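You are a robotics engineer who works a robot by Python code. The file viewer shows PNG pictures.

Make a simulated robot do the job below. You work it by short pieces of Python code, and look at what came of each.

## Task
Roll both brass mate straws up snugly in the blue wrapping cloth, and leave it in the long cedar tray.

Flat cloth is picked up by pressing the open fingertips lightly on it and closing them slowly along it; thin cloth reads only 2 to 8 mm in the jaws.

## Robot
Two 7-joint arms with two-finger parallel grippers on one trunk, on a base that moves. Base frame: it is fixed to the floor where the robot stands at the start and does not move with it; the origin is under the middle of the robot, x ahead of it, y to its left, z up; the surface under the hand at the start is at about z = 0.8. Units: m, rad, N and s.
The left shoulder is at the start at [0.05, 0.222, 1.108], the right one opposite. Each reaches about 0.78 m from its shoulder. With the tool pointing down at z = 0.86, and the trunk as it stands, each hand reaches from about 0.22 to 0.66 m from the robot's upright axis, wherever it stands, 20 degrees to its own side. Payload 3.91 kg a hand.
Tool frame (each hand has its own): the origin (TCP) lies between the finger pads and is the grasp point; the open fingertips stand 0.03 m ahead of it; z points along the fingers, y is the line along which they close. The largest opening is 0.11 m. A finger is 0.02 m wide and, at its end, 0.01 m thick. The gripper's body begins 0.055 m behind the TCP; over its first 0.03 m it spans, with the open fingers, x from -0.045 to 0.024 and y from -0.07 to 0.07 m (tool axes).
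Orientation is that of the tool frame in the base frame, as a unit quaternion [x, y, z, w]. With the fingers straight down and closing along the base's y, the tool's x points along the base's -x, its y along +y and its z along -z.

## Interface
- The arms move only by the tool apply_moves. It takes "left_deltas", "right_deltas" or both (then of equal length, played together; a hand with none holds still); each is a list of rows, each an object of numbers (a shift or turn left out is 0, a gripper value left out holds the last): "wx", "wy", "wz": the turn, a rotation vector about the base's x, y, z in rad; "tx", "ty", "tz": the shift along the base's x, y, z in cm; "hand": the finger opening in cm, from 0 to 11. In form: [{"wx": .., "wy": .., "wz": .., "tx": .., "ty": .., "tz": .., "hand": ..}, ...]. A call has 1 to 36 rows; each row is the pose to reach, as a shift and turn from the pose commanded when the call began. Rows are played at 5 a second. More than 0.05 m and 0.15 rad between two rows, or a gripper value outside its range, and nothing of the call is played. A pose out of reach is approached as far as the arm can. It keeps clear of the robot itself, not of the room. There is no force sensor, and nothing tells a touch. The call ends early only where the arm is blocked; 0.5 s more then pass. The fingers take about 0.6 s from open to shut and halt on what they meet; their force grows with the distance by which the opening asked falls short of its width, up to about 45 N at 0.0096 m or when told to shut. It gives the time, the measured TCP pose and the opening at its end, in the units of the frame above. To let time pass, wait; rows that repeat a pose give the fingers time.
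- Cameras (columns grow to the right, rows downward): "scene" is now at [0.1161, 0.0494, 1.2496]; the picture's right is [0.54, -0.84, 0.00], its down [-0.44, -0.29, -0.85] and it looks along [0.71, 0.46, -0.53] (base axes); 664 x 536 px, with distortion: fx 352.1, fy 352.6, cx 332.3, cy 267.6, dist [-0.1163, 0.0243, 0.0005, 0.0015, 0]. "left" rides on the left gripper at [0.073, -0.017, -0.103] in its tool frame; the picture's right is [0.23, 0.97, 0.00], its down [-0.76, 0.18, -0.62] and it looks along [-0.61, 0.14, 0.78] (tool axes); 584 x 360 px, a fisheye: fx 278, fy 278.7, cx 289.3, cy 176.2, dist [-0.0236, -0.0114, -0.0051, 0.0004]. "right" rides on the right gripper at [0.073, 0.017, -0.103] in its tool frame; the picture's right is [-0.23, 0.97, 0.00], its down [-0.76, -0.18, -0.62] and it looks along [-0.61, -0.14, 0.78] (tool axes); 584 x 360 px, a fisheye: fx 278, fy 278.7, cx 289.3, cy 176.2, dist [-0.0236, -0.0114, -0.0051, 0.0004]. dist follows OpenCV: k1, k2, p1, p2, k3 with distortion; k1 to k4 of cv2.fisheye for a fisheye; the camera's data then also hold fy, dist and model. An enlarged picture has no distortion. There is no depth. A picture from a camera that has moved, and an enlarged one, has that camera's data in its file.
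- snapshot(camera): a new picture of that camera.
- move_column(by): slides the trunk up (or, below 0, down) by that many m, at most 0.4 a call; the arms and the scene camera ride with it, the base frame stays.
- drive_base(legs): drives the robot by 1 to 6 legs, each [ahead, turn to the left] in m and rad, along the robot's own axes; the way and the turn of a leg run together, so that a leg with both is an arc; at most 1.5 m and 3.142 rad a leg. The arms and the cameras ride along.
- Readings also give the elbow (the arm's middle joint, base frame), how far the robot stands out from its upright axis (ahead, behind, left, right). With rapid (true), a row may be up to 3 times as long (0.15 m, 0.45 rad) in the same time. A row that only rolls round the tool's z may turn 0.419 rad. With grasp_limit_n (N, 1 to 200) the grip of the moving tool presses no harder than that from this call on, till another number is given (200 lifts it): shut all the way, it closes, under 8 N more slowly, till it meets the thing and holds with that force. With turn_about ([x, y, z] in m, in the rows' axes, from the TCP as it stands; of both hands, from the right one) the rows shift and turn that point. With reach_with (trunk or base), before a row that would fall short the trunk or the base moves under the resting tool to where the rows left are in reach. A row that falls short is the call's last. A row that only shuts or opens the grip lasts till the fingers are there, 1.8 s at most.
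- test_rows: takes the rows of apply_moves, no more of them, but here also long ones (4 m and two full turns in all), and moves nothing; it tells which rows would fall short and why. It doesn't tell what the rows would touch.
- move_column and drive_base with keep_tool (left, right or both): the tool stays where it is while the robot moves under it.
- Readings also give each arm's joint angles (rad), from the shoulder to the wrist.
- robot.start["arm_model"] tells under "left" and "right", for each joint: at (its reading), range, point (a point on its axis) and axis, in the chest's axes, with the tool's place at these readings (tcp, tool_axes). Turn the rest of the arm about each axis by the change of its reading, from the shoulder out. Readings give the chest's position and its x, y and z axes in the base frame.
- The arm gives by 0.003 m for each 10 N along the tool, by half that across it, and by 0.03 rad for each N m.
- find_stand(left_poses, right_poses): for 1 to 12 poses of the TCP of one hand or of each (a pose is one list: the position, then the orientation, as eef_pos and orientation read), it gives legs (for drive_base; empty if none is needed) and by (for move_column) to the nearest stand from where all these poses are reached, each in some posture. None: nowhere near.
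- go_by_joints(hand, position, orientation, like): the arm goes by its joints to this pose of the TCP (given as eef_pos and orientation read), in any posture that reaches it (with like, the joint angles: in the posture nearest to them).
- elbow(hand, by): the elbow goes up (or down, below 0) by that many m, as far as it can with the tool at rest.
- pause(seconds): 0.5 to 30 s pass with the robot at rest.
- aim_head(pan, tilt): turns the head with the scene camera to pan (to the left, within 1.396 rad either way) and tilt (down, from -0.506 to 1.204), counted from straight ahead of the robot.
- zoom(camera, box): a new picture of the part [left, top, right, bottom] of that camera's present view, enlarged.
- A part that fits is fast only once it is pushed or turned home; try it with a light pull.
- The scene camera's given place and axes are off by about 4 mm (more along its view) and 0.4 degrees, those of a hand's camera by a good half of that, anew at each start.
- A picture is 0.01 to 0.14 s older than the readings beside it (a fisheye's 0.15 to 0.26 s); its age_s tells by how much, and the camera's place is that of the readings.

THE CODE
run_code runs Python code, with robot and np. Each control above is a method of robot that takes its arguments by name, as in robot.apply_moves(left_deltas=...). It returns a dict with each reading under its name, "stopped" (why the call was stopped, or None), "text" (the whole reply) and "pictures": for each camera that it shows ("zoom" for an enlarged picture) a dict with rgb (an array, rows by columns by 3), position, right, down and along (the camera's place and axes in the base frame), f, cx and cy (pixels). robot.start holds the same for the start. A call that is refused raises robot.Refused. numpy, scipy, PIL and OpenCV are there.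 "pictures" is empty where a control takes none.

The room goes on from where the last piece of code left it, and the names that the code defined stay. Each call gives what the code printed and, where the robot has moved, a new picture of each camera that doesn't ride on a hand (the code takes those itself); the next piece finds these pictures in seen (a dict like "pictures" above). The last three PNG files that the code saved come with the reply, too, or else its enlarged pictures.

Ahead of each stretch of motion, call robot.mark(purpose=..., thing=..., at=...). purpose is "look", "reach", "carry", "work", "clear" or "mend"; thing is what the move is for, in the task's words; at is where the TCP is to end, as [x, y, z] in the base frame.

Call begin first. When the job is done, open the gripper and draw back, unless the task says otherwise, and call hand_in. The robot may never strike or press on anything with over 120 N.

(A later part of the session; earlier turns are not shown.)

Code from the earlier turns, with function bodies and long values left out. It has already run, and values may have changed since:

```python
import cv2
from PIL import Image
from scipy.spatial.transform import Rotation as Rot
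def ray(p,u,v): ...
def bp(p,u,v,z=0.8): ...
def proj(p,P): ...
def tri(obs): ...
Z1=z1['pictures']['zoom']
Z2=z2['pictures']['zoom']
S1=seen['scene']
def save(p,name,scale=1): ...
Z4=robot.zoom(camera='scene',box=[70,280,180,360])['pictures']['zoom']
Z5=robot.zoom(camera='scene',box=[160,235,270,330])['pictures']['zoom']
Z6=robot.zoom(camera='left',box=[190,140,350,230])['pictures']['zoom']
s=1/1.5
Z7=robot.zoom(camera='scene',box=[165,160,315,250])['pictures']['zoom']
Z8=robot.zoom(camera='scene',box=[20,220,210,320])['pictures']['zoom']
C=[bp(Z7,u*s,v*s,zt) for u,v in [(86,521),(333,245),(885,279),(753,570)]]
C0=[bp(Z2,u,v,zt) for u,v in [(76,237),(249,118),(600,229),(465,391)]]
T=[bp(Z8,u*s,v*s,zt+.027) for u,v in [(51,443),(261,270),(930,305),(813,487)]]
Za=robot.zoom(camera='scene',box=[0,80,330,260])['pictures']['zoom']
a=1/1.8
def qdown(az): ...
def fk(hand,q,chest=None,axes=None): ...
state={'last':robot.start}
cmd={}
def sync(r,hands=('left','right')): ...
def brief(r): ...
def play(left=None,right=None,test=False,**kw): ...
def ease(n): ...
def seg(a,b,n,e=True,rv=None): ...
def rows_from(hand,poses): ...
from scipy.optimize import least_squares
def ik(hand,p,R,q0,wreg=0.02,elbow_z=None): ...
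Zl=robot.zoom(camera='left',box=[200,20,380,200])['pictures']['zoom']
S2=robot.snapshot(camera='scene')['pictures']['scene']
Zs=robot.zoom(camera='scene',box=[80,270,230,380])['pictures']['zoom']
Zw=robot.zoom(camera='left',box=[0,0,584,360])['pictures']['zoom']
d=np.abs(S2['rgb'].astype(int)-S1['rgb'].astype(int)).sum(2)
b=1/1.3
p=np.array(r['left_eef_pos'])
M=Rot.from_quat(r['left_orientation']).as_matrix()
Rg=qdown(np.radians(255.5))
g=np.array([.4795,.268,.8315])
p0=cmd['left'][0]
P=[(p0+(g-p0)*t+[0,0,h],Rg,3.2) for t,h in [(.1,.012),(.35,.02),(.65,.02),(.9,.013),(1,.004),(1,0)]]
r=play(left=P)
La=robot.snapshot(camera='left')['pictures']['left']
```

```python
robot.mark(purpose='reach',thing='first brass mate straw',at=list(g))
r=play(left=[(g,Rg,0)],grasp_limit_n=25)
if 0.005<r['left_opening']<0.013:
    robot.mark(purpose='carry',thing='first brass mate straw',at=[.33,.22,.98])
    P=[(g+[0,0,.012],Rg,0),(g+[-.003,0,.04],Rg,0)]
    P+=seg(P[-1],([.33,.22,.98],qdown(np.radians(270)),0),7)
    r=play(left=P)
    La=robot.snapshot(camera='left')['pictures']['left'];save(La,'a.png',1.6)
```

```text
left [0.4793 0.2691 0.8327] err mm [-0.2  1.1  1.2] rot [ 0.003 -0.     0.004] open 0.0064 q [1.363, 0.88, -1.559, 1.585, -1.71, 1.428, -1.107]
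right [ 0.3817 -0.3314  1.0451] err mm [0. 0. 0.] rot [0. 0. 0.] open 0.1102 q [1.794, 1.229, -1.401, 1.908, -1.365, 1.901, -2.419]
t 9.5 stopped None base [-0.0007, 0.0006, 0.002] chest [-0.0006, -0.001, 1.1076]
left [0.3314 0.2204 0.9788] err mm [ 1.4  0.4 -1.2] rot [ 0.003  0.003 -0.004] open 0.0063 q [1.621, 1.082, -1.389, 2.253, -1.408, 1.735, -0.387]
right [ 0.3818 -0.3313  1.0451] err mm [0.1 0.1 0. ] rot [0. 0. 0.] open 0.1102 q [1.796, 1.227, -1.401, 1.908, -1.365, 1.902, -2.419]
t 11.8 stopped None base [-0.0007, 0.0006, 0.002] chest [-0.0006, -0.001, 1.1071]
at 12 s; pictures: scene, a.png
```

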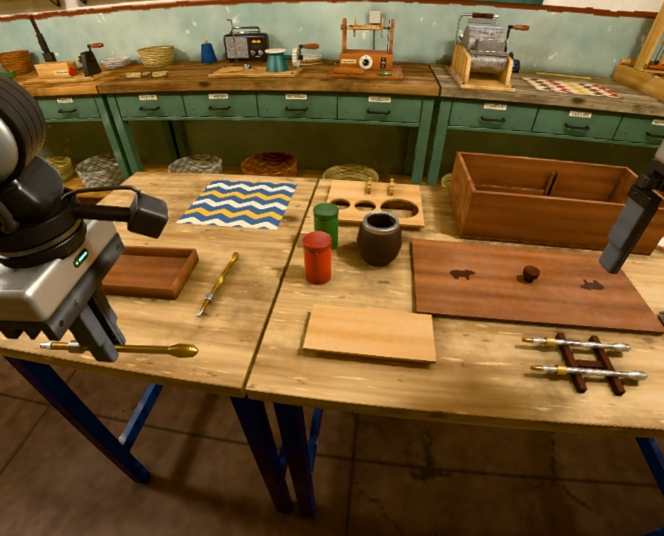

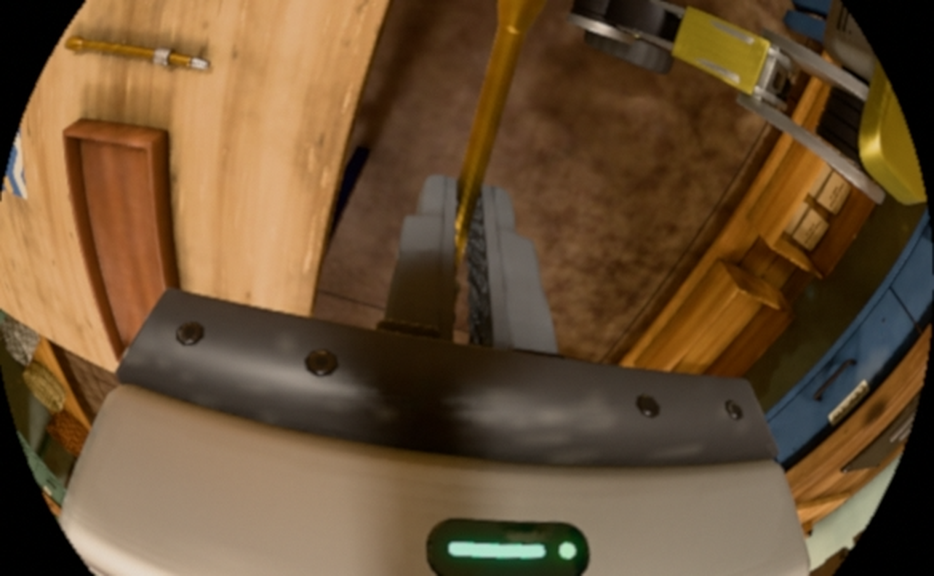

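```python
robot.mark(purpose='reach',thing='second brass mate straw',at=[.594,.203,.831])
r=robot.drive_base(legs=[[0.0,0.80]])
gl=cmd['left'][2];sync(r);cmd['left'][2]=0;cmd['right'][2]=11
brief(r);print(r['stands out'])
S3=robot.snapshot(camera='scene')['pictures']['scene']
uv=proj(S3,[[.509,.219,.81],[.678,.187,.81]]);print(uv)
c=uv.mean(0);Zs=robot.zoom(camera='scene',box=[int(c[0]-75),int(c[1]-60),int(c[0]+75),int(c[1]+60)])['pictures']['zoom'];save(Zs,'a.png',1.5)
```

```text
left [0.079  0.3898 0.979 ] err mm [0. 0. 0.] rot [0. 0. 0.] open 0.0063 q [1.62, 1.082, -1.389, 2.251, -1.408, 1.733, -0.389]
right [0.5044 0.0336 1.0454] err mm [0. 0. 0.] rot [0. 0. 0.] open 0.1102 q [1.794, 1.227, -1.4, 1.908, -1.365, 1.902, -2.419]
t 14.3 stopped None base [0.0006, -0.0001, 0.785] chest [-0.0004, -0.0011, 1.1071]
[0.43, 0.293, 0.537, 0.56]
[[456.0451 313.656 ]
 [515.3153 274.7215]]
at 14 s; pictures: scene, a.png
```

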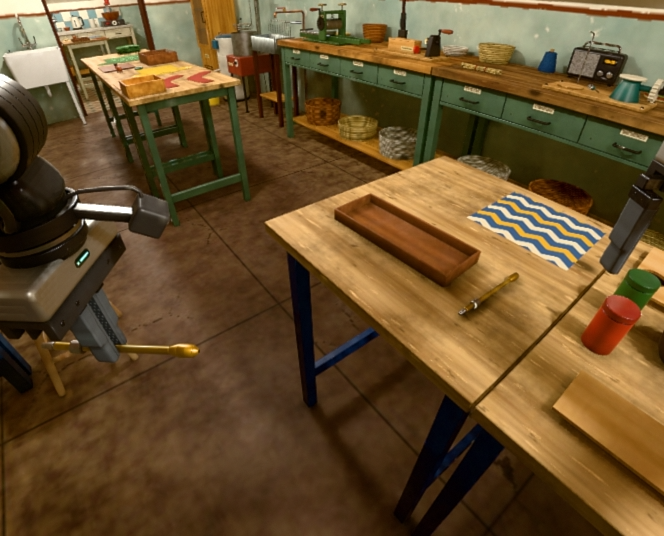

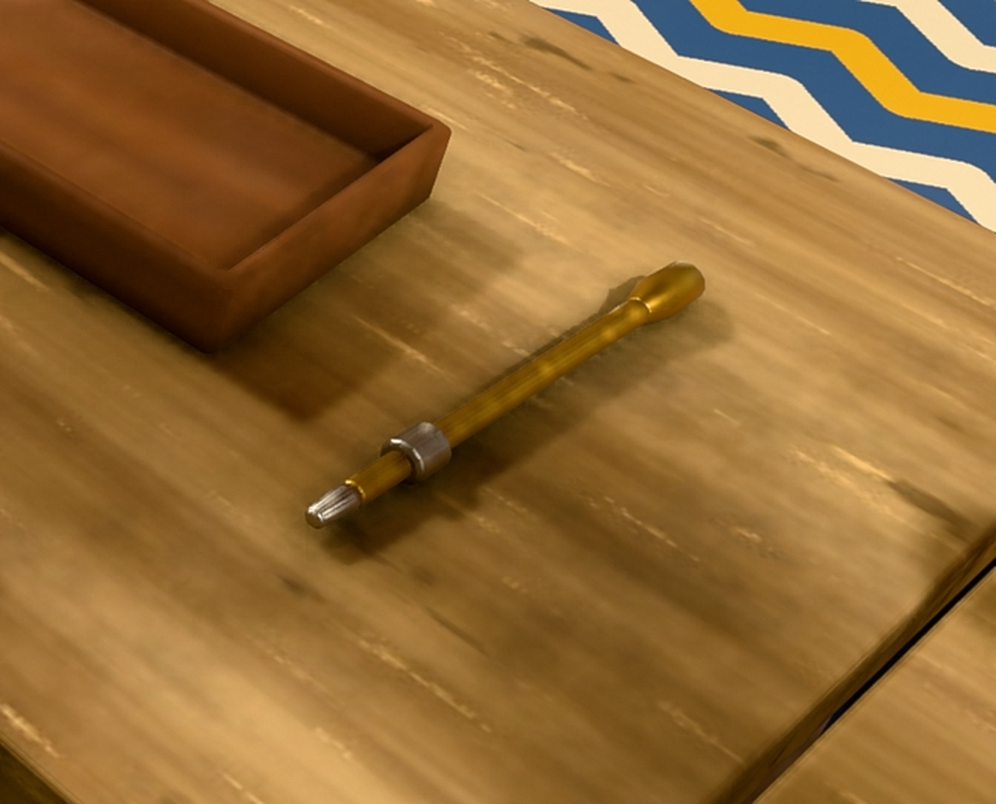

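```python
for z in (.81,.812): print(bp(Zs,312*s,519*s,z),bp(Zs,417*s,451*s,z),bp(Zs,638*s,309*s,z),bp(Zs,698*s,274*s,z))
Rg=qdown(np.radians(169.2));g=np.array([.594,.2025,.831])
robot.mark(purpose='reach',thing='second brass mate straw',at=list(g))
P=seg(cmd['right'],(g+[0,0,.045],Rg,3.4),10)
p0=cmd['right'][0];ts=ease(10)
P=[(np.array([p[0],p[1],p0[2]+(g[2]+.045-p0[2])*t**1.8]),R,gg) for (p,R,gg),t in zip(P,ts)]
play(right=P,test=True)
r=play(right=P)
R1=robot.snapshot(camera='right')['pictures']['right'];save(R1,'a.png',1.6)
Zr=robot.zoom(camera='right',box=[190,0,390,200])['pictures']['zoom'];save(Zr,'b.png',1.5)
```

```text
[0.5124 0.215  0.81  ] [0.5552 0.2074 0.81  ] [0.6548 0.1893 0.81  ] [0.6828 0.1832 0.81  ]
[0.5105 0.2145 0.812 ] [0.553  0.2068 0.812 ] [0.6521 0.1888 0.812 ] [0.68   0.1828 0.812 ]
every row is in reach
left [0.0787 0.3899 0.9791] err mm [-0.3  0.1  0.1] rot [-0.001 -0.002  0.   ] open 0.0063 q [1.621, 1.082, -1.389, 2.251, -1.407, 1.735, -0.389]
right [0.5942 0.2038 0.8745] err mm [ 0.2  1.3 -1.5] rot [-0.002  0.004  0.006] open 0.0339 q [1.489, 0.642, -1.574, 1.1, -1.602, 1.497, -1.716]
t 16.8 stopped None base [0.0006, -0.0001, 0.785] chest [0.0005, -0.001, 1.1075]
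at 17 s; pictures: scene, a.png, b.png
```

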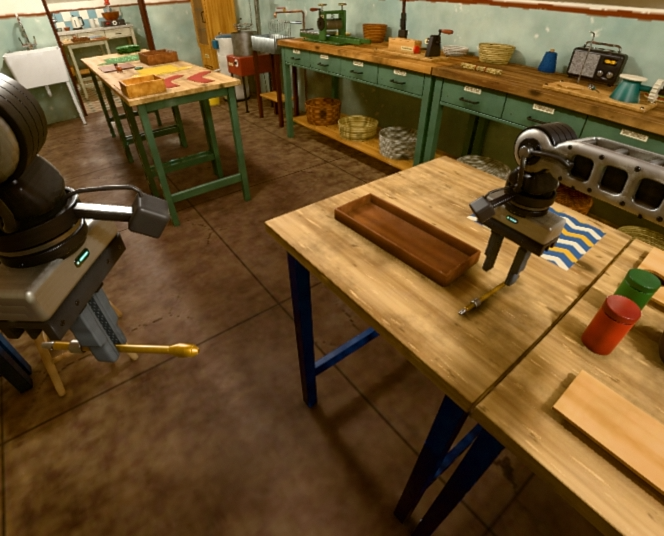

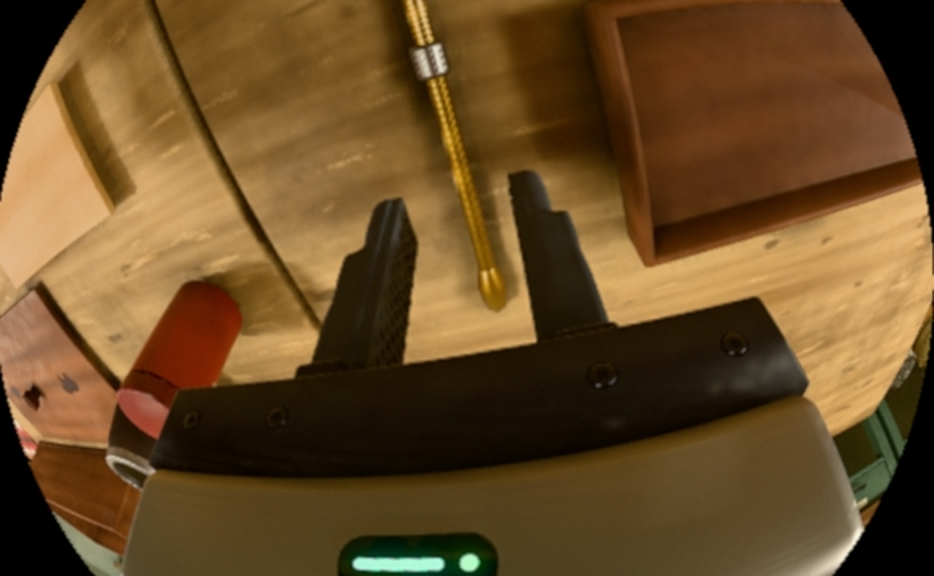

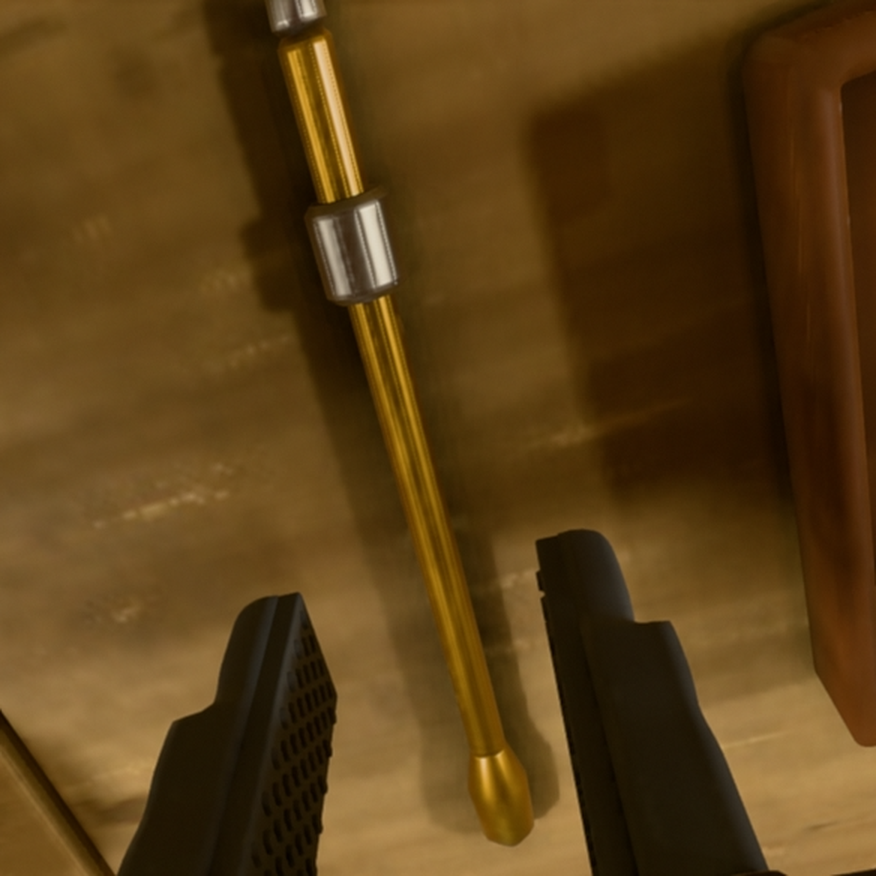

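```python
print(tri([(Zr,353*s,250*s),(Zs,417*s,451*s)]),tri([(Zr,487*s,750*s),(Zs,638*s,309*s)]))
zz=.8075
e0=bp(Zr,303*s,36*s,zz);cl=bp(Zr,353*s,250*s,zz);nk=bp(Zr,487*s,750*s,zz);e1=bp(Zr,511*s,843*s,zz)
print(e0,cl,nk,e1)
d=(cl-nk)/np.linalg.norm(cl-nk);az=np.arctan2(d[1],d[0]);c=cl-d*0.043
print(np.degrees(az),c, 'collar dia',80*s/Zr['f']*((cl-Zr['position'])@Zr['along']))
Rg=qdown(az);g=np.array([c[0],c[1],.8315])
P=[(g+[0,0,h],Rg,3.4) for h in (.028,.012,.002,0,0)]
r=play(right=P)
Ra=robot.snapshot(camera='right')['pictures']['right'];save(Ra,'a.png',1.6)
```

```text
(array([0.548 , 0.208 , 0.8154]), [0.002401588268075251, 0.0024015882680751307]) (array([0.6471, 0.1906, 0.8126]), [0.003494427445963336, 0.003494427445963519])
[0.5212 0.2146 0.8075] [0.548  0.2091 0.8075] [0.6476 0.1922 0.8075] [0.6755 0.1872 0.8075]
170.3645291819311 [0.5904 0.2019 0.8075] collar dia 0.012588584329054102
left [0.0787 0.39   0.979 ] err mm [-0.3  0.2  0. ] rot [0. 0. 0.] open 0.0063 q [1.62, 1.082, -1.389, 2.251, -1.407, 1.735, -0.389]
right [0.5907 0.2034 0.8308] err mm [ 0.3  1.5 -0.7] rot [0.    0.004 0.002] open 0.0339 q [1.414, 0.63, -1.59, 1.086, -1.628, 1.415, -1.731]
t 18.0 stopped None base [0.0006, -0.0001, 0.785] chest [0.0005, -0.0008, 1.1075]
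at 18 s; pictures: scene, a.png
```

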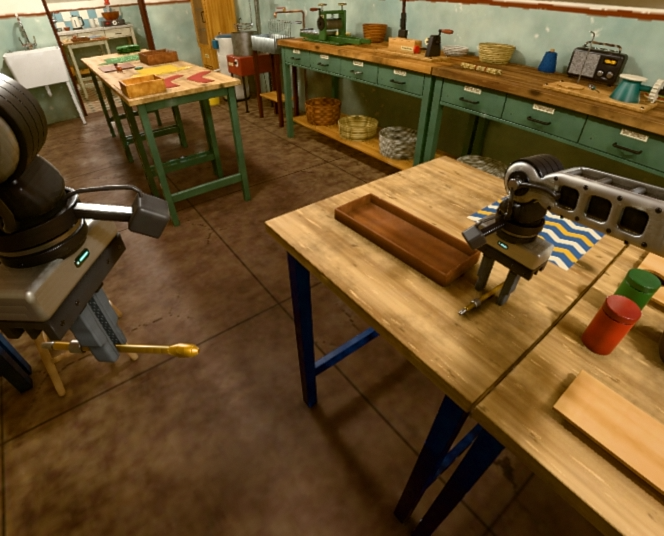

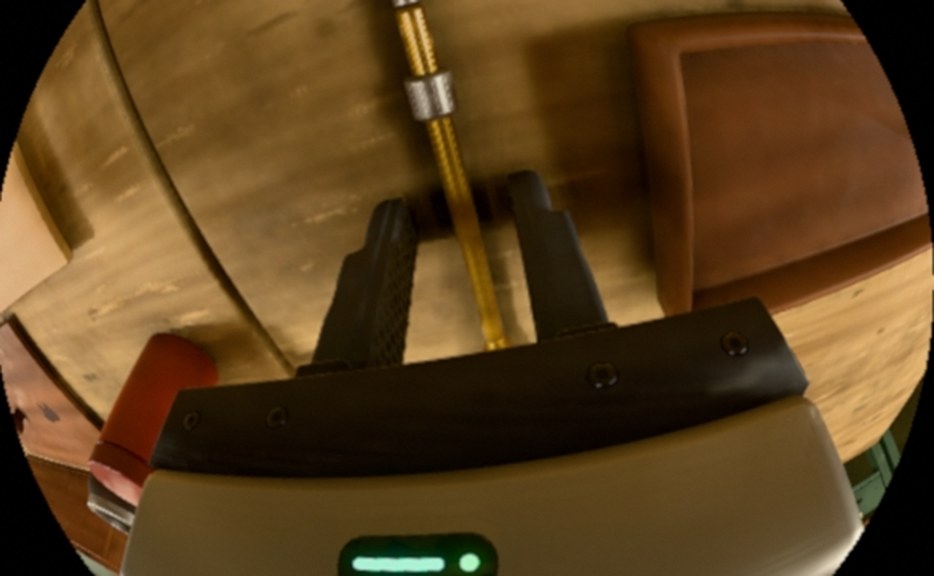

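```python
def W(x,y,z):
    bx,by,h=state['last']['robot x, y, heading']
    return np.array([bx+x*np.cos(h)-y*np.sin(h),by+x*np.sin(h)+y*np.cos(h),z])
def hd(): return state['last']['robot x, y, heading'][2]
r=play(right=[(g,Rg,0)],grasp_limit_n=25)
if 0.005<r['right_opening']<0.013:
    tgt=W(.33,-.22,.98)
    robot.mark(purpose='carry',thing='second brass mate straw',at=list(tgt))
    P=[(g+[0,0,.012],Rg,0),(g+[-.003,0,.045],Rg,0),(g+[-.015,0,.08],Rg,0)]
    P+=seg(P[-1],(tgt,qdown(hd()+np.pi/2),0),7)
    r=play(right=P)
    Ra=robot.snapshot(camera='right')['pictures']['right'];save(Ra,'a.png',1.6)
    print(r['stands out'],r['left_elbow'],r['right_elbow'])
    nv=np.array([np.cos(np.radians(-7.5)),np.sin(np.radians(-7.5)),0]);tv=np.array([-nv[1],nv[0],0])
    def NT(p): p=np.array(p);return np.round([p[:2]@nv[:2],p[:2]@tv[:2]],3)
    print('floor',[NT(bp(S3,u,v,0)) for u,v in [(61,396),(135,361),(175,225),(247,200),(290,137),(309,406),(25,392)]])
    print('table',[NT(bp(S3,u,v,.803)) for u,v in [(264,221),(444,156),(475,404)]])
```

```text
left [0.0787 0.39   0.979 ] err mm [-0.3  0.2  0. ] rot [0. 0. 0.] open 0.0063 q [1.62, 1.082, -1.389, 2.251, -1.407, 1.735, -0.389]
right [0.5908 0.2032 0.8308] err mm [ 0.4  1.3 -0.7] rot [0.    0.004 0.002] open 0.0063 q [1.414, 0.63, -1.59, 1.086, -1.628, 1.415, -1.731]
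t 20.0 stopped None base [0.0006, -0.0001, 0.785] chest [0.0005, -0.0009, 1.1075]
left [0.0786 0.39   0.979 ] err mm [-0.4  0.2  0. ] rot [0. 0. 0.] open 0.0063 q [1.613, 1.084, -1.395, 2.253, -1.417, 1.728, -0.389]
right [0.3878 0.0773 0.98  ] err mm [-1.7 -0.2  0. ] rot [-0.002 -0.006 -0.003] open 0.0063 q [1.66, 1.084, -1.436, 2.264, -1.405, 1.71, -0.375]
t 22.4 stopped None base [0.0006, -0.0001, 0.785] chest [0.0002, -0.0, 1.1106]
[0.388, 0.293, 0.537, 0.536] [-0.1898, 0.4825, 1.1227] [0.4833, -0.1901, 1.1271]
floor [array([-0.39 ,  1.297]), array([-0.08 ,  1.289]), array([0.417, 2.24 ]), array([0.946, 2.234]), array([1.878, 3.141]), array([0.41 , 0.677]), array([-0.524,  1.41 ])]
table [array([0.368, 0.735]), array([1.008, 0.728]), array([0.37 , 0.166])]
at 22 s; pictures: scene, a.png
```

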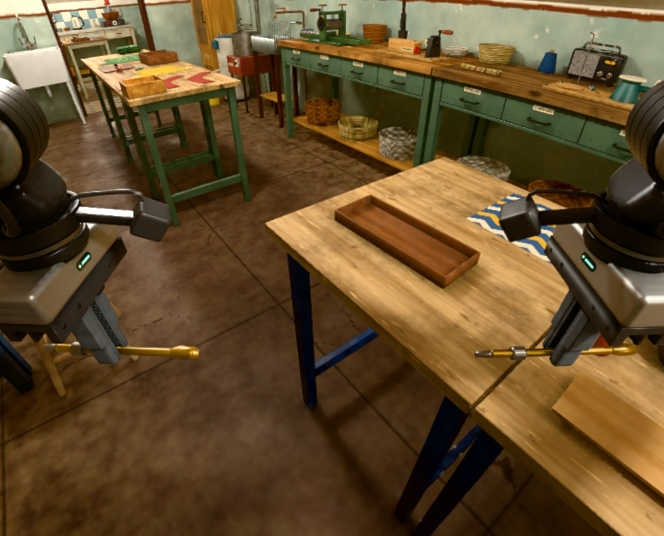

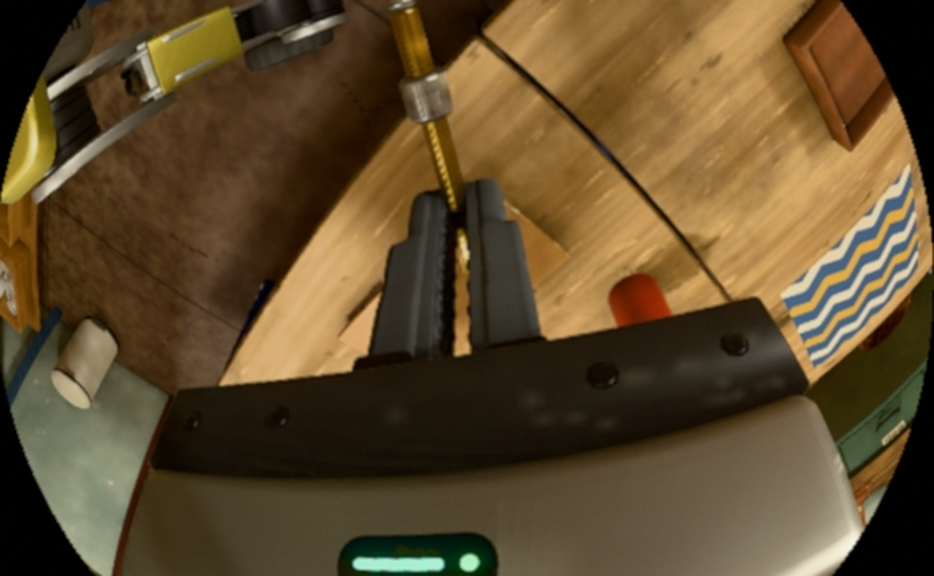

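```python
Lw=robot.zoom(camera='left',box=[0,0,584,360])['pictures']['zoom'];save(Lw,'a.png',1.8)
Rw=robot.zoom(camera='right',box=[0,0,584,360])['pictures']['zoom'];save(Rw,'b.png',1.8)
Zg=robot.zoom(camera='scene',box=[400,0,664,170])['pictures']['zoom'];save(Zg,'c.png',1.5)
```

```text
at 22 s; pictures: a.png, b.png, c.png
```

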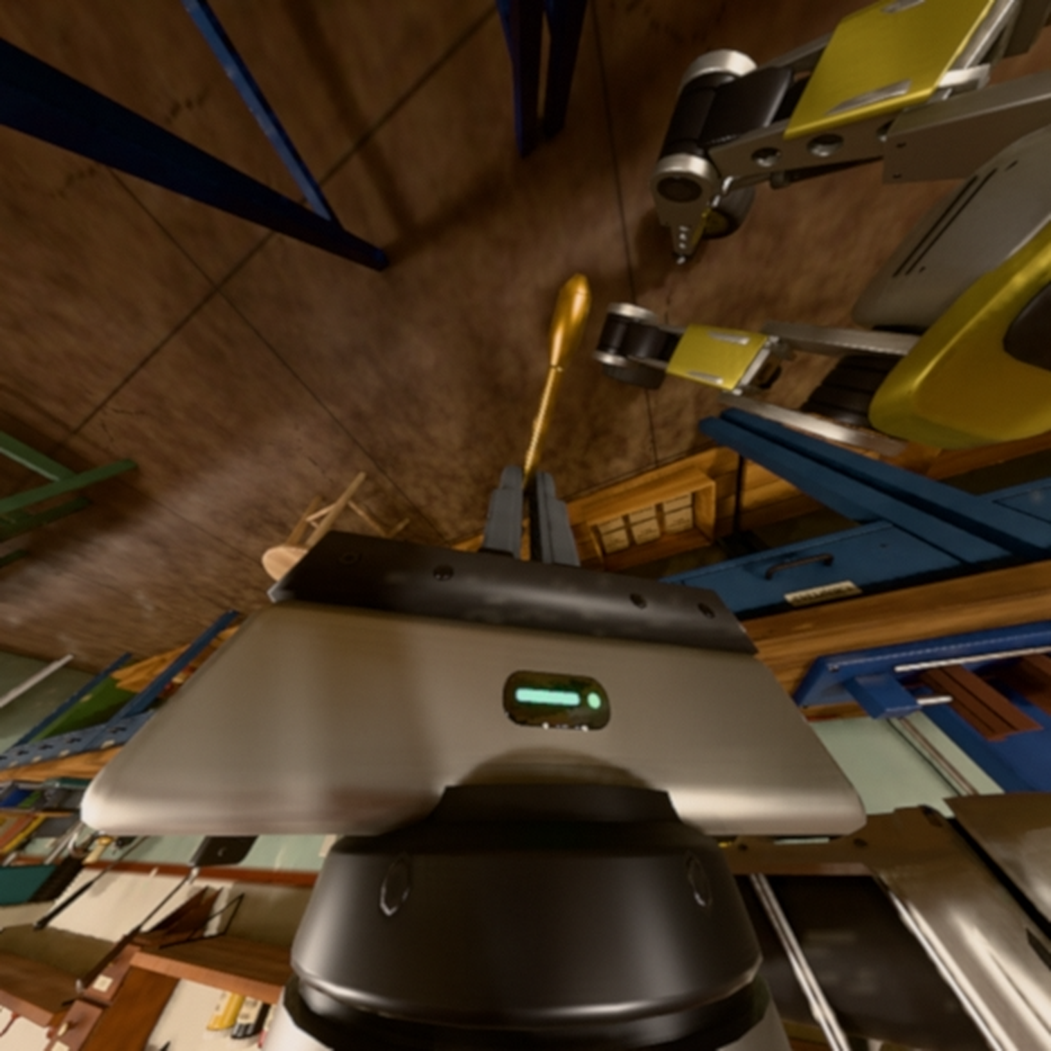

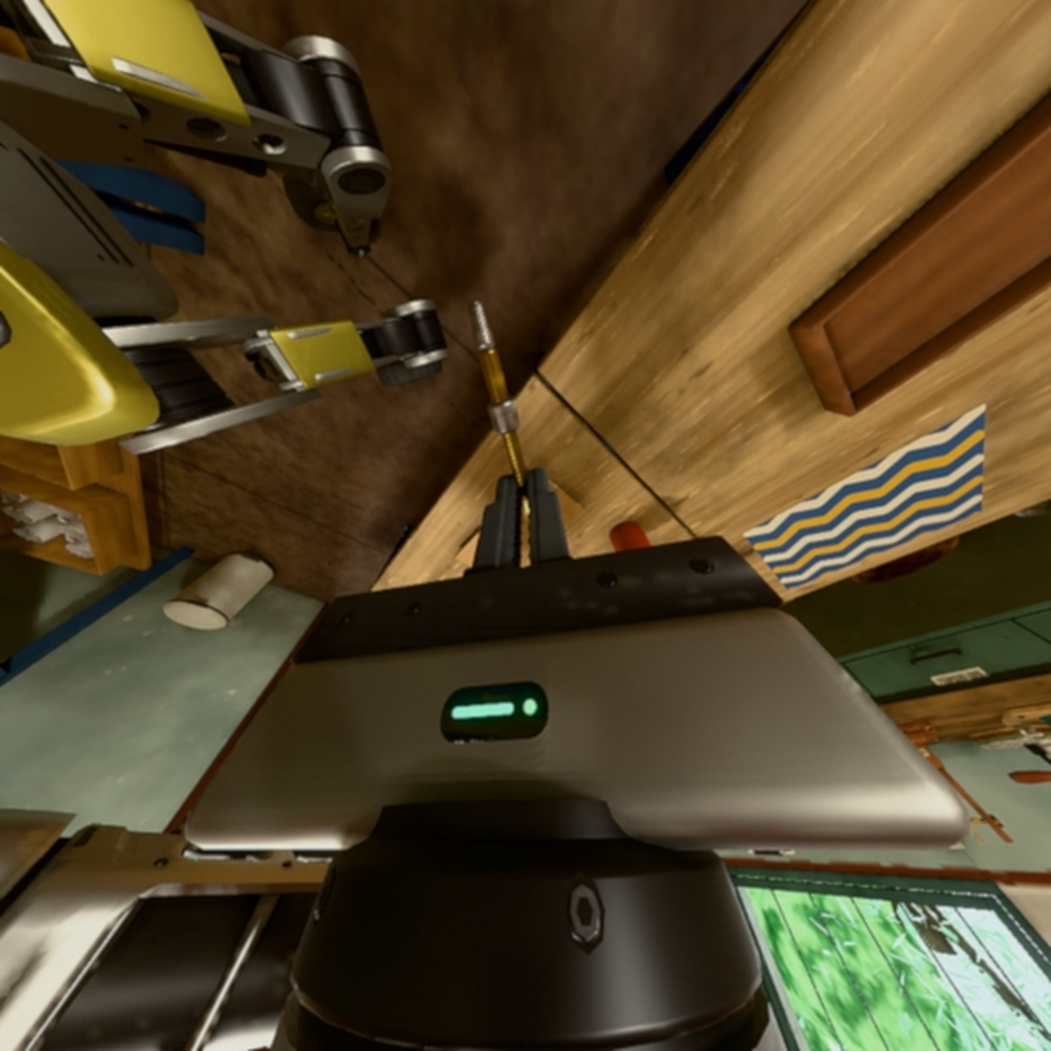

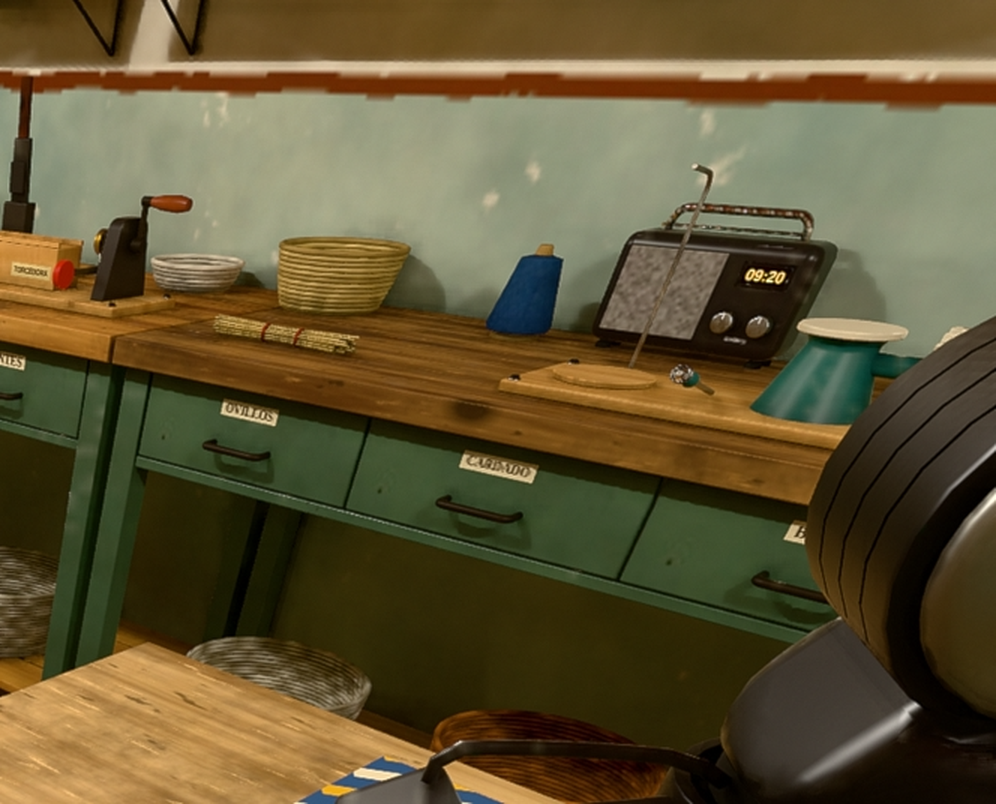

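```python
print('bench edge',[NT(bp(Lw,u*a,v*a,0)) for u,v in [(702,425)]],[NT(bp(Lw,u*a,v*a,.85)) for u,v in [(760,650),(1040,598),(810,665)]])
def N2W(n,t,z=0): return nv*n+tv*t+np.array([0,0,z])
def pose_nt(r):
    x,y,h=r['robot x, y, heading'];return NT([x,y]),np.degrees(h)+7.5
print(pose_nt(state['last']))
robot.mark(purpose='carry',thing='both brass mate straws',at=list(N2W(.93,.34,.83)))
r=robot.drive_base(legs=[[0.229,0.654],[0.507,0.0],[0.518,-1.571],[0.30,0.0]])
sync(r);cmd['left'][2]=cmd['right'][2]=0
brief(r);print(pose_nt(r))
```

```text
bench edge [array([-0.511, -0.187])] [array([-0.573,  0.142]), array([-0.552, -0.241]), array([-0.705,  0.031])]
(array([ 0.001, -0.   ]), np.float64(52.47718691776962))
left [1.1877 1.1466 0.9774] err mm [0. 0. 0.] rot [0. 0. 0.] open 0.0063 q [1.613, 1.084, -1.393, 2.253, -1.417, 1.728, -0.391]
right [1.1332 0.7113 0.9791] err mm [0. 0. 0.] rot [0. 0. 0.] open 0.0063 q [1.658, 1.08, -1.436, 2.262, -1.403, 1.71, -0.377]
t 32.9 stopped None base [0.8307, 0.9685, -0.121] chest [0.8327, 0.9665, 1.1106]
(array([0.697, 1.069]), np.float64(0.5672106789170392))
at 33 s; pictures: scene
```

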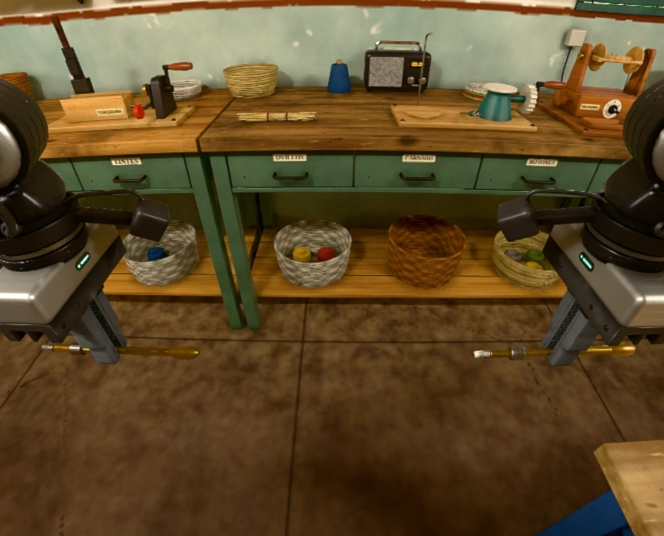

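```python
S4=seen['scene']
print('bench foot',NT(bp(S4,254,329,0)),'top',[ (z,NT(bp(S4,200,140,z))) for z in (.85,.88)],'corner',NT(bp(S4,601,444,.803)))
print('joint',tri([(S4,200,140),(Zg,113*s,340*s),(Za,324*s,171*s)]))
X,e=tri([(S4,428,33),(Zg,698*s,166*s)]);print('rod top',X,NT(X),e)
X,e=tri([(S4,498,87),(Zg,852*s,328*s)]);print('teal top',X,NT(X),e)
print('cloth',[NT(c) for c in C],[NT(c) for c in C0],'tray',[NT(c) for c in T])
```

```text
bench foot [1.858 1.437] top [(0.85, array([1.916, 1.504])), (0.88, array([1.832, 1.47 ]))] corner [0.997 0.727]
joint (array([2.0024, 1.2168, 0.882 ]), [0.0002324133069689944, 0.0024675555633049562, 0.0024658332820393864])
rod top [2.145  0.515  1.1361] [2.059 0.791] [0.0004431010340205542, 0.0004431010340210146]
teal top [2.0839 0.2759 0.9931] [2.03  0.546] [0.0007899183681095544, 0.0007899183681098823]
cloth [array([0.75 , 0.467]), array([0.971, 0.466]), array([0.971, 0.222]), array([0.751, 0.223])] [array([0.751, 0.461]), array([0.97, 0.46]), array([0.972, 0.217]), array([0.752, 0.217])] tray [array([0.499, 0.649]), array([0.612, 0.654]), array([0.626, 0.352]), array([0.514, 0.347])]
at 33 s; pictures: none, as the robot has not moved
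```

```python
robot.mark(purpose='carry',thing='both brass mate straws',at=list(N2W(.81,.342,.84)))
r=robot.drive_base(legs=[[0.28,0.0],[0.474,-1.581],[0.372,0.0]])
sync(r);cmd['left'][2]=cmd['right'][2]=0
print(pose_nt(r),r['stopped'])
(nn,tt),hh=pose_nt(r)
if not r['stopped'] and 1.25<nn<1.33:
    r=robot.drive_base(legs=[[0.0,float(np.radians(-180-hh))]])
    sync(r);cmd['left'][2]=cmd['right'][2]=0
    print(pose_nt(r),r['stopped'])
    r=robot.aim_head(pan=0.1,tilt=0.98);brief(r)
```

```text
(array([1.281, 0.412]), np.float64(-89.50175471564837)) None
(array([1.28 , 0.405]), np.float64(180.81973302707402)) None
left [0.9654 0.0574 0.978 ] err mm [0.  0.1 0. ] rot [0. 0. 0.] open 0.0063 q [1.609, 1.08, -1.393, 2.255, -1.419, 1.728, -0.387]
right [1.0202 0.493  0.9788] err mm [0.1 0.1 0. ] rot [0. 0. 0.] open 0.0063 q [1.656, 1.082, -1.435, 2.262, -1.403, 1.71, -0.377]
t 46.2 stopped None base [1.3216, 0.2343, 3.025] chest [1.3205, 0.2365, 1.1105]
at 46 s; pictures: scene
```

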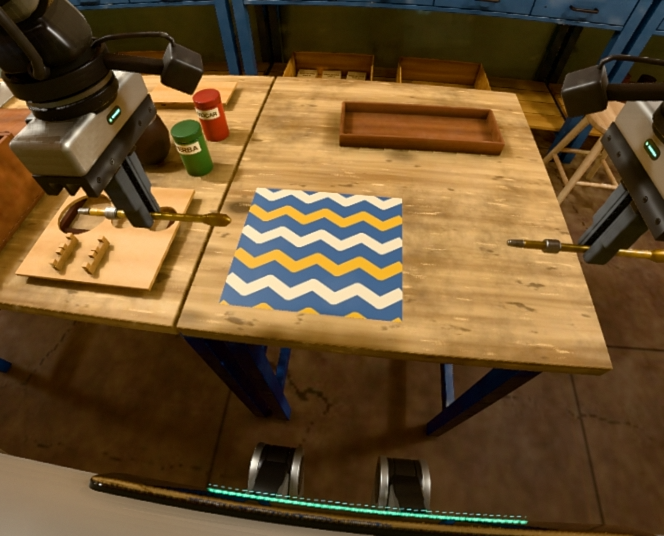

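```python
S5=seen['scene']
Zc1=robot.zoom(camera='scene',box=[205,165,425,340])['pictures']['zoom'];save(Zc1,'a.png',1.5)
Lw2=robot.zoom(camera='left',box=[0,0,584,360])['pictures']['zoom'];save(Lw2,'b.png',1.8)
Rw2=robot.zoom(camera='right',box=[0,0,584,360])['pictures']['zoom'];save(Rw2,'c.png',1.8)
```

```text
at 46 s; pictures: a.png, b.png, c.png
```

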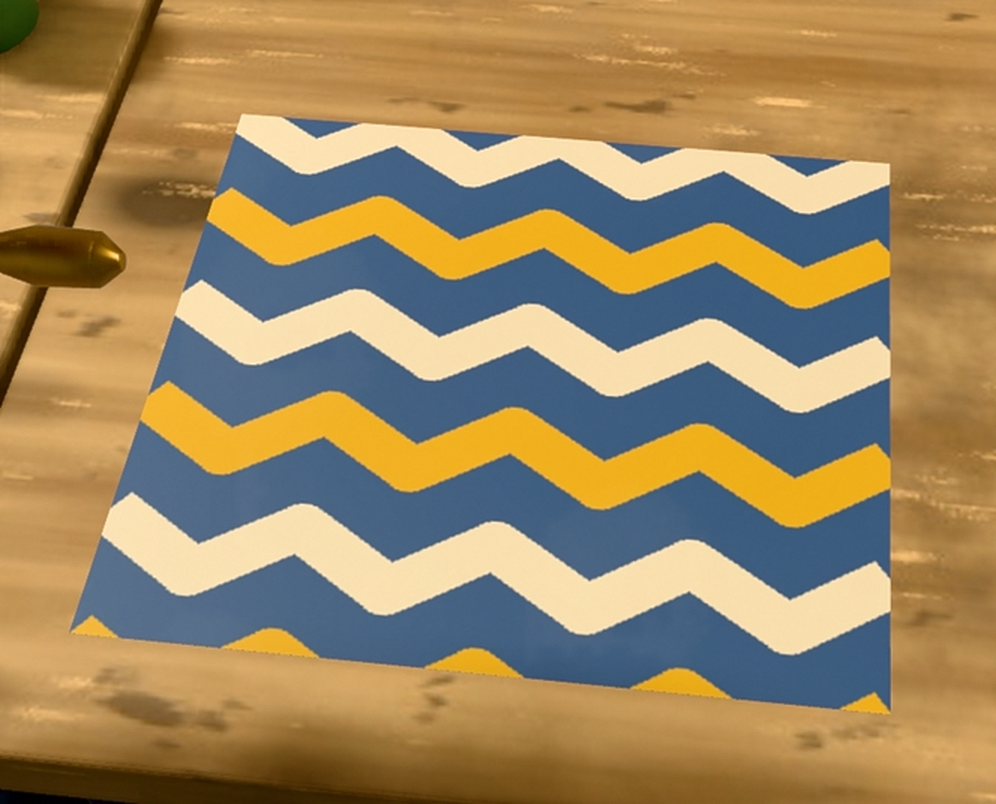

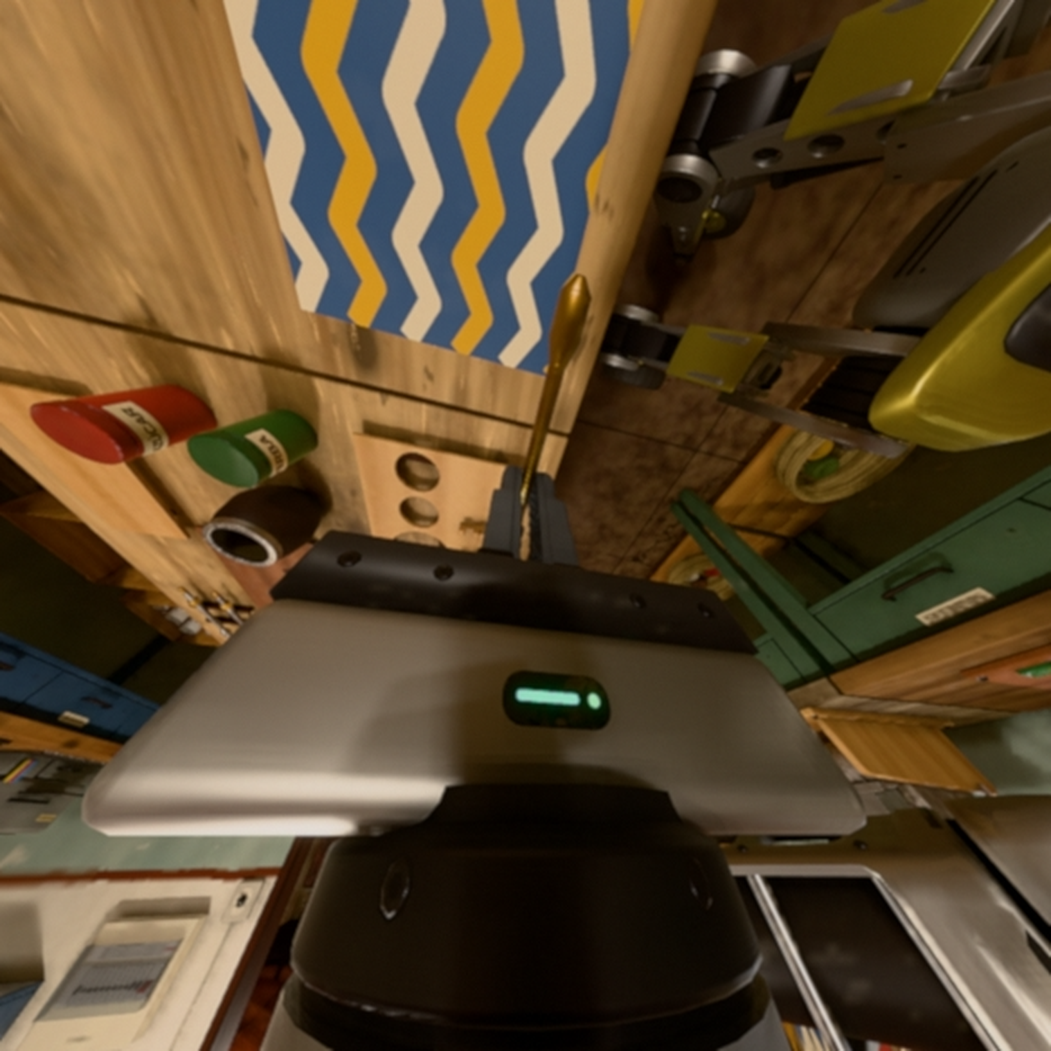

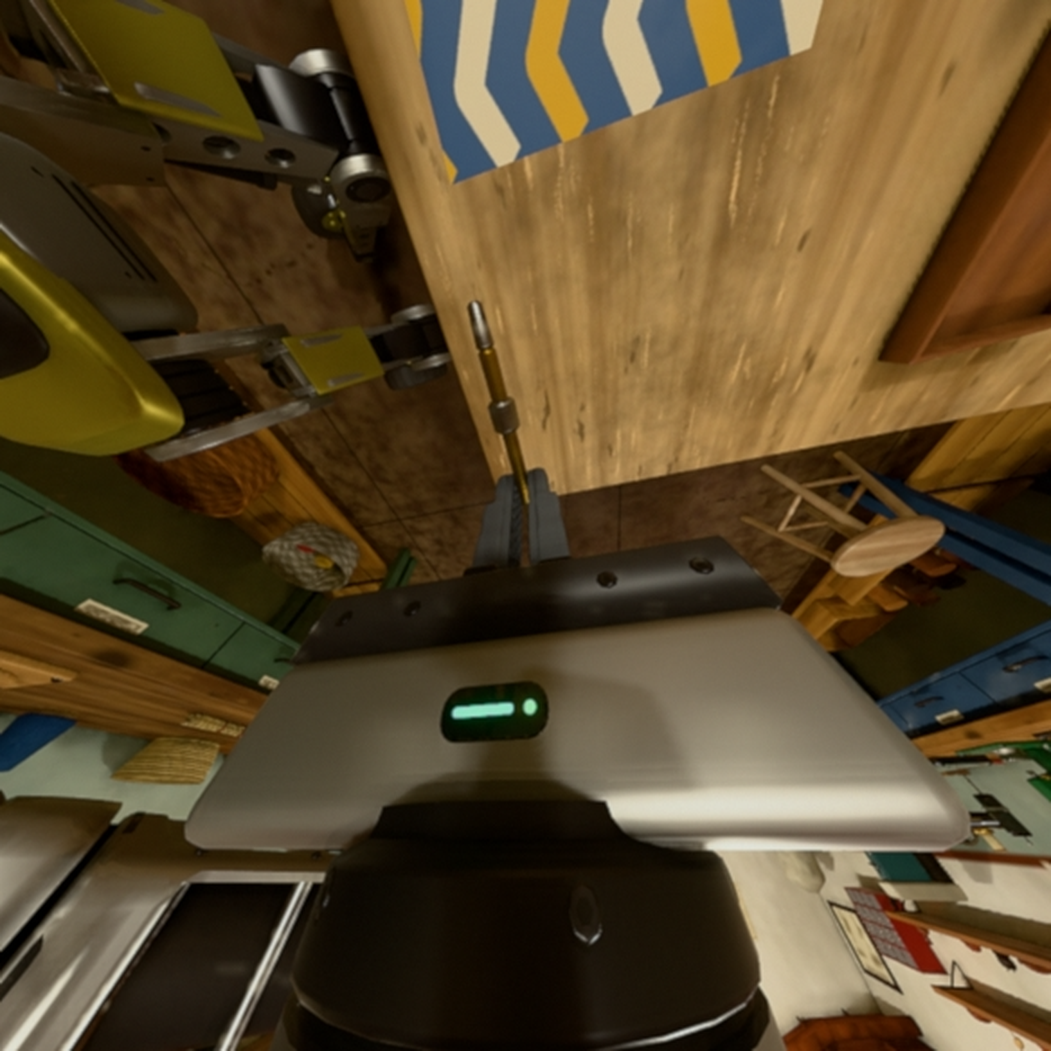

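```python
OBS=[]
def add(cam,p,sc,sig,**pts):
    for k,(u,v) in pts.items(): OBS.append((cam,p,k,u/sc,v/sc,sig))
add('scene',Zc1,1.5,1.5,c1=(890,163),c2=(890,713),c3=(70,633),c4=(241,114))
add('scene',Z7,1.5,1.5,c1=(86,521),c2=(333,245),c3=(885,279),c4=(753,570))
add('scene',Z2,1,1.5,c1=(76,237),c2=(249,118),c3=(600,229),c4=(465,391))
add('left',Lw2,1.8,.7,c4=(300,309))
add('right',Rw2,1.8,.7,c2=(455,182),c1=(812,47))
add('right',Rw,1.8,.7,c1=(986,404),c2=(981,512),c4=(745,532),c3=(786,589))
add('left',Zl,1.5,1.5,tip=(347,696),col=(382,545),neck=(507,12),k1=(484,652),k2=(319,797))
add('left',Z6,1.5,1.5,tip=(754,527),col=(652,480),neck=(387,362),k1=(767,438),k2=(838,554),col2=(98,487),tip2=(123,394))
add('scene',Z4,1.5,2,tip=(124,311),col=(289,355),neck=(683,471),k1=(71,456))
add('scene',Z8,1.5,1.5,k2=(279,578))
add('scene',Z1,1,1.5,tip=(158,296),col=(194,329),col2=(484,398),tip2=(440,436))
add('scene',Z5,1.5,2,col2=(461,530),tip2=(364,679),neck2=(653,224))
add('scene',Zs,1.5,2,col2=(417,451),tip2=(312,519),neck2=(638,309))
add('right',Zr,1.5,2,col2=(353,250),neck2=(487,750))
def corr(p,e):
    B=np.stack([p['right'],p['down'],p['along']],1).astype(float)
    u_,_,vt=np.linalg.svd(B);B=u_@vt
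    q=dict(p);q['position']=np.array(p['position'])+B@e[:3]
    B2=B@Rot.from_rotvec(e[3:]).as_matrix();q['right'],q['down'],q['along']=B2.T
    return q
cams=['scene','left','right']
def BA():
    names=sorted({o[2] for o in OBS})
    X0=[tri([(o[1],o[3],o[4]) for o in OBS if o[2]==n])[0] for n in names]
    sg=np.array([.003,.003,.005,.005,.005,.005]+[.002,.002,.003,.003,.003,.003]*2)
    def f(x):
        E=x[:18].reshape(3,6);X=dict(zip(names,x[19:].reshape(-1,3)));zt=x[18];res=list(x[:18]/sg)
        for cam,p,k,u,v,sig in OBS:
            sg2=np.hypot(sig,p['f']*.0012)
            res+=list((proj(corr(p,E[cams.index(cam)]),X[k])[0]-[u,v])/sg2)
        for k in names:
            if k in('c1','c2','c3','c4'): res.append((X[k][2]-zt-.001)/.0005)
            elif k[0]=='k': res.append((X[k][2]-zt)/.0003)
            elif k.startswith(('col','neck','tip')): res.append((X[k][2]-zt-.007)/.0008)
        return np.array(res)
    so=least_squares(f,np.r_[np.zeros(18),.8,np.ravel(X0)],x_scale=1e-3)
    cov=np.linalg.inv(so.jac.T@so.jac)
    print('cost',so.cost,len(so.fun),'zt',so.x[18],'+-',cov[18,18]**.5);print(so.x[:18].reshape(3,6))
    return dict(zip(cams,so.x[:18].reshape(3,6))),dict(zip(names,so.x[19:].reshape(-1,3)))
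ERR,XX=BA()
for k in ('c1','c2','c3','c4'): print(k,XX[k],NT(XX[k]), NT(bp(corr(Zc1,ERR['scene']),*[ (o[3],o[4]) for o in OBS if o[1] is Zc1 and o[2]==k][0],XX[k][2])))
```

```text
cost 74.69608619775592 126 zt 0.805548616269415 +- 0.0016125778885988083
[[-0.0054 -0.0012  0.0077 -0.0004  0.003  -0.0029]
 [-0.0002  0.0021 -0.0007 -0.0058 -0.0003  0.0017]
 [ 0.0017  0.0019 -0.0044 -0.0057  0.0173 -0.0129]]
c1 [0.7951 0.3572 0.8072] [0.742 0.458] [0.743 0.461]
c2 [1.013  0.3312 0.8059] [0.961 0.461] [0.962 0.461]
c3 [0.9834 0.0934 0.8062] [0.963 0.221] [0.963 0.222]
c4 [0.7673 0.1222 0.8065] [0.745 0.221] [0.745 0.221]
at 46 s; pictures: none, as the robot has not moved
```

```python
Za1=robot.zoom(camera='scene',box=[70,150,240,270])['pictures']['zoom']
Za2=robot.zoom(camera='scene',box=[495,180,664,300])['pictures']['zoom']
r=state['last']
def toolpt(r,h,v): return np.array(r[h+'_eef_pos'])+Rot.from_quat(r[h+'_orientation']).apply(v)
def overlay(p,pts,name,sc=1.5,col=(0,255,0),rad=2):
    im=np.array(Image.fromarray(np.asarray(p['rgb']).astype(np.uint8)).resize((int(p['rgb'].shape[1]*sc),int(p['rgb'].shape[0]*sc)),Image.LANCZOS))
    for uv in proj(p,pts)*sc:
        if np.all(np.abs(uv)<5000): cv2.circle(im,(int(round(uv[0])),int(round(uv[1]))),rad,col,-1)
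    Image.fromarray(im).save(name)
for h,Z,n in (('left',Za1,'a.png'),('right',Za2,'b.png')):
    pts=[toolpt(r,h,[sx*.01,sy*y,.03]) for sx in(-1,1) for sy in (-1,1) for y in (.004,.014)]+[toolpt(r,h,[x,0,.024]) for x in (-.086,-.06,-.03,.03,.06,.086)]
    overlay(Z,pts,n)
print(r['chest axes'],r['chest position'])
```

```text
[[-0.993, 0.1185, 0.0], [-0.1185, -0.993, -0.0001], [0.0, -0.0001, 1.0]] [1.3205, 0.2364, 1.1105]
at 46 s; pictures: a.png, b.png
```

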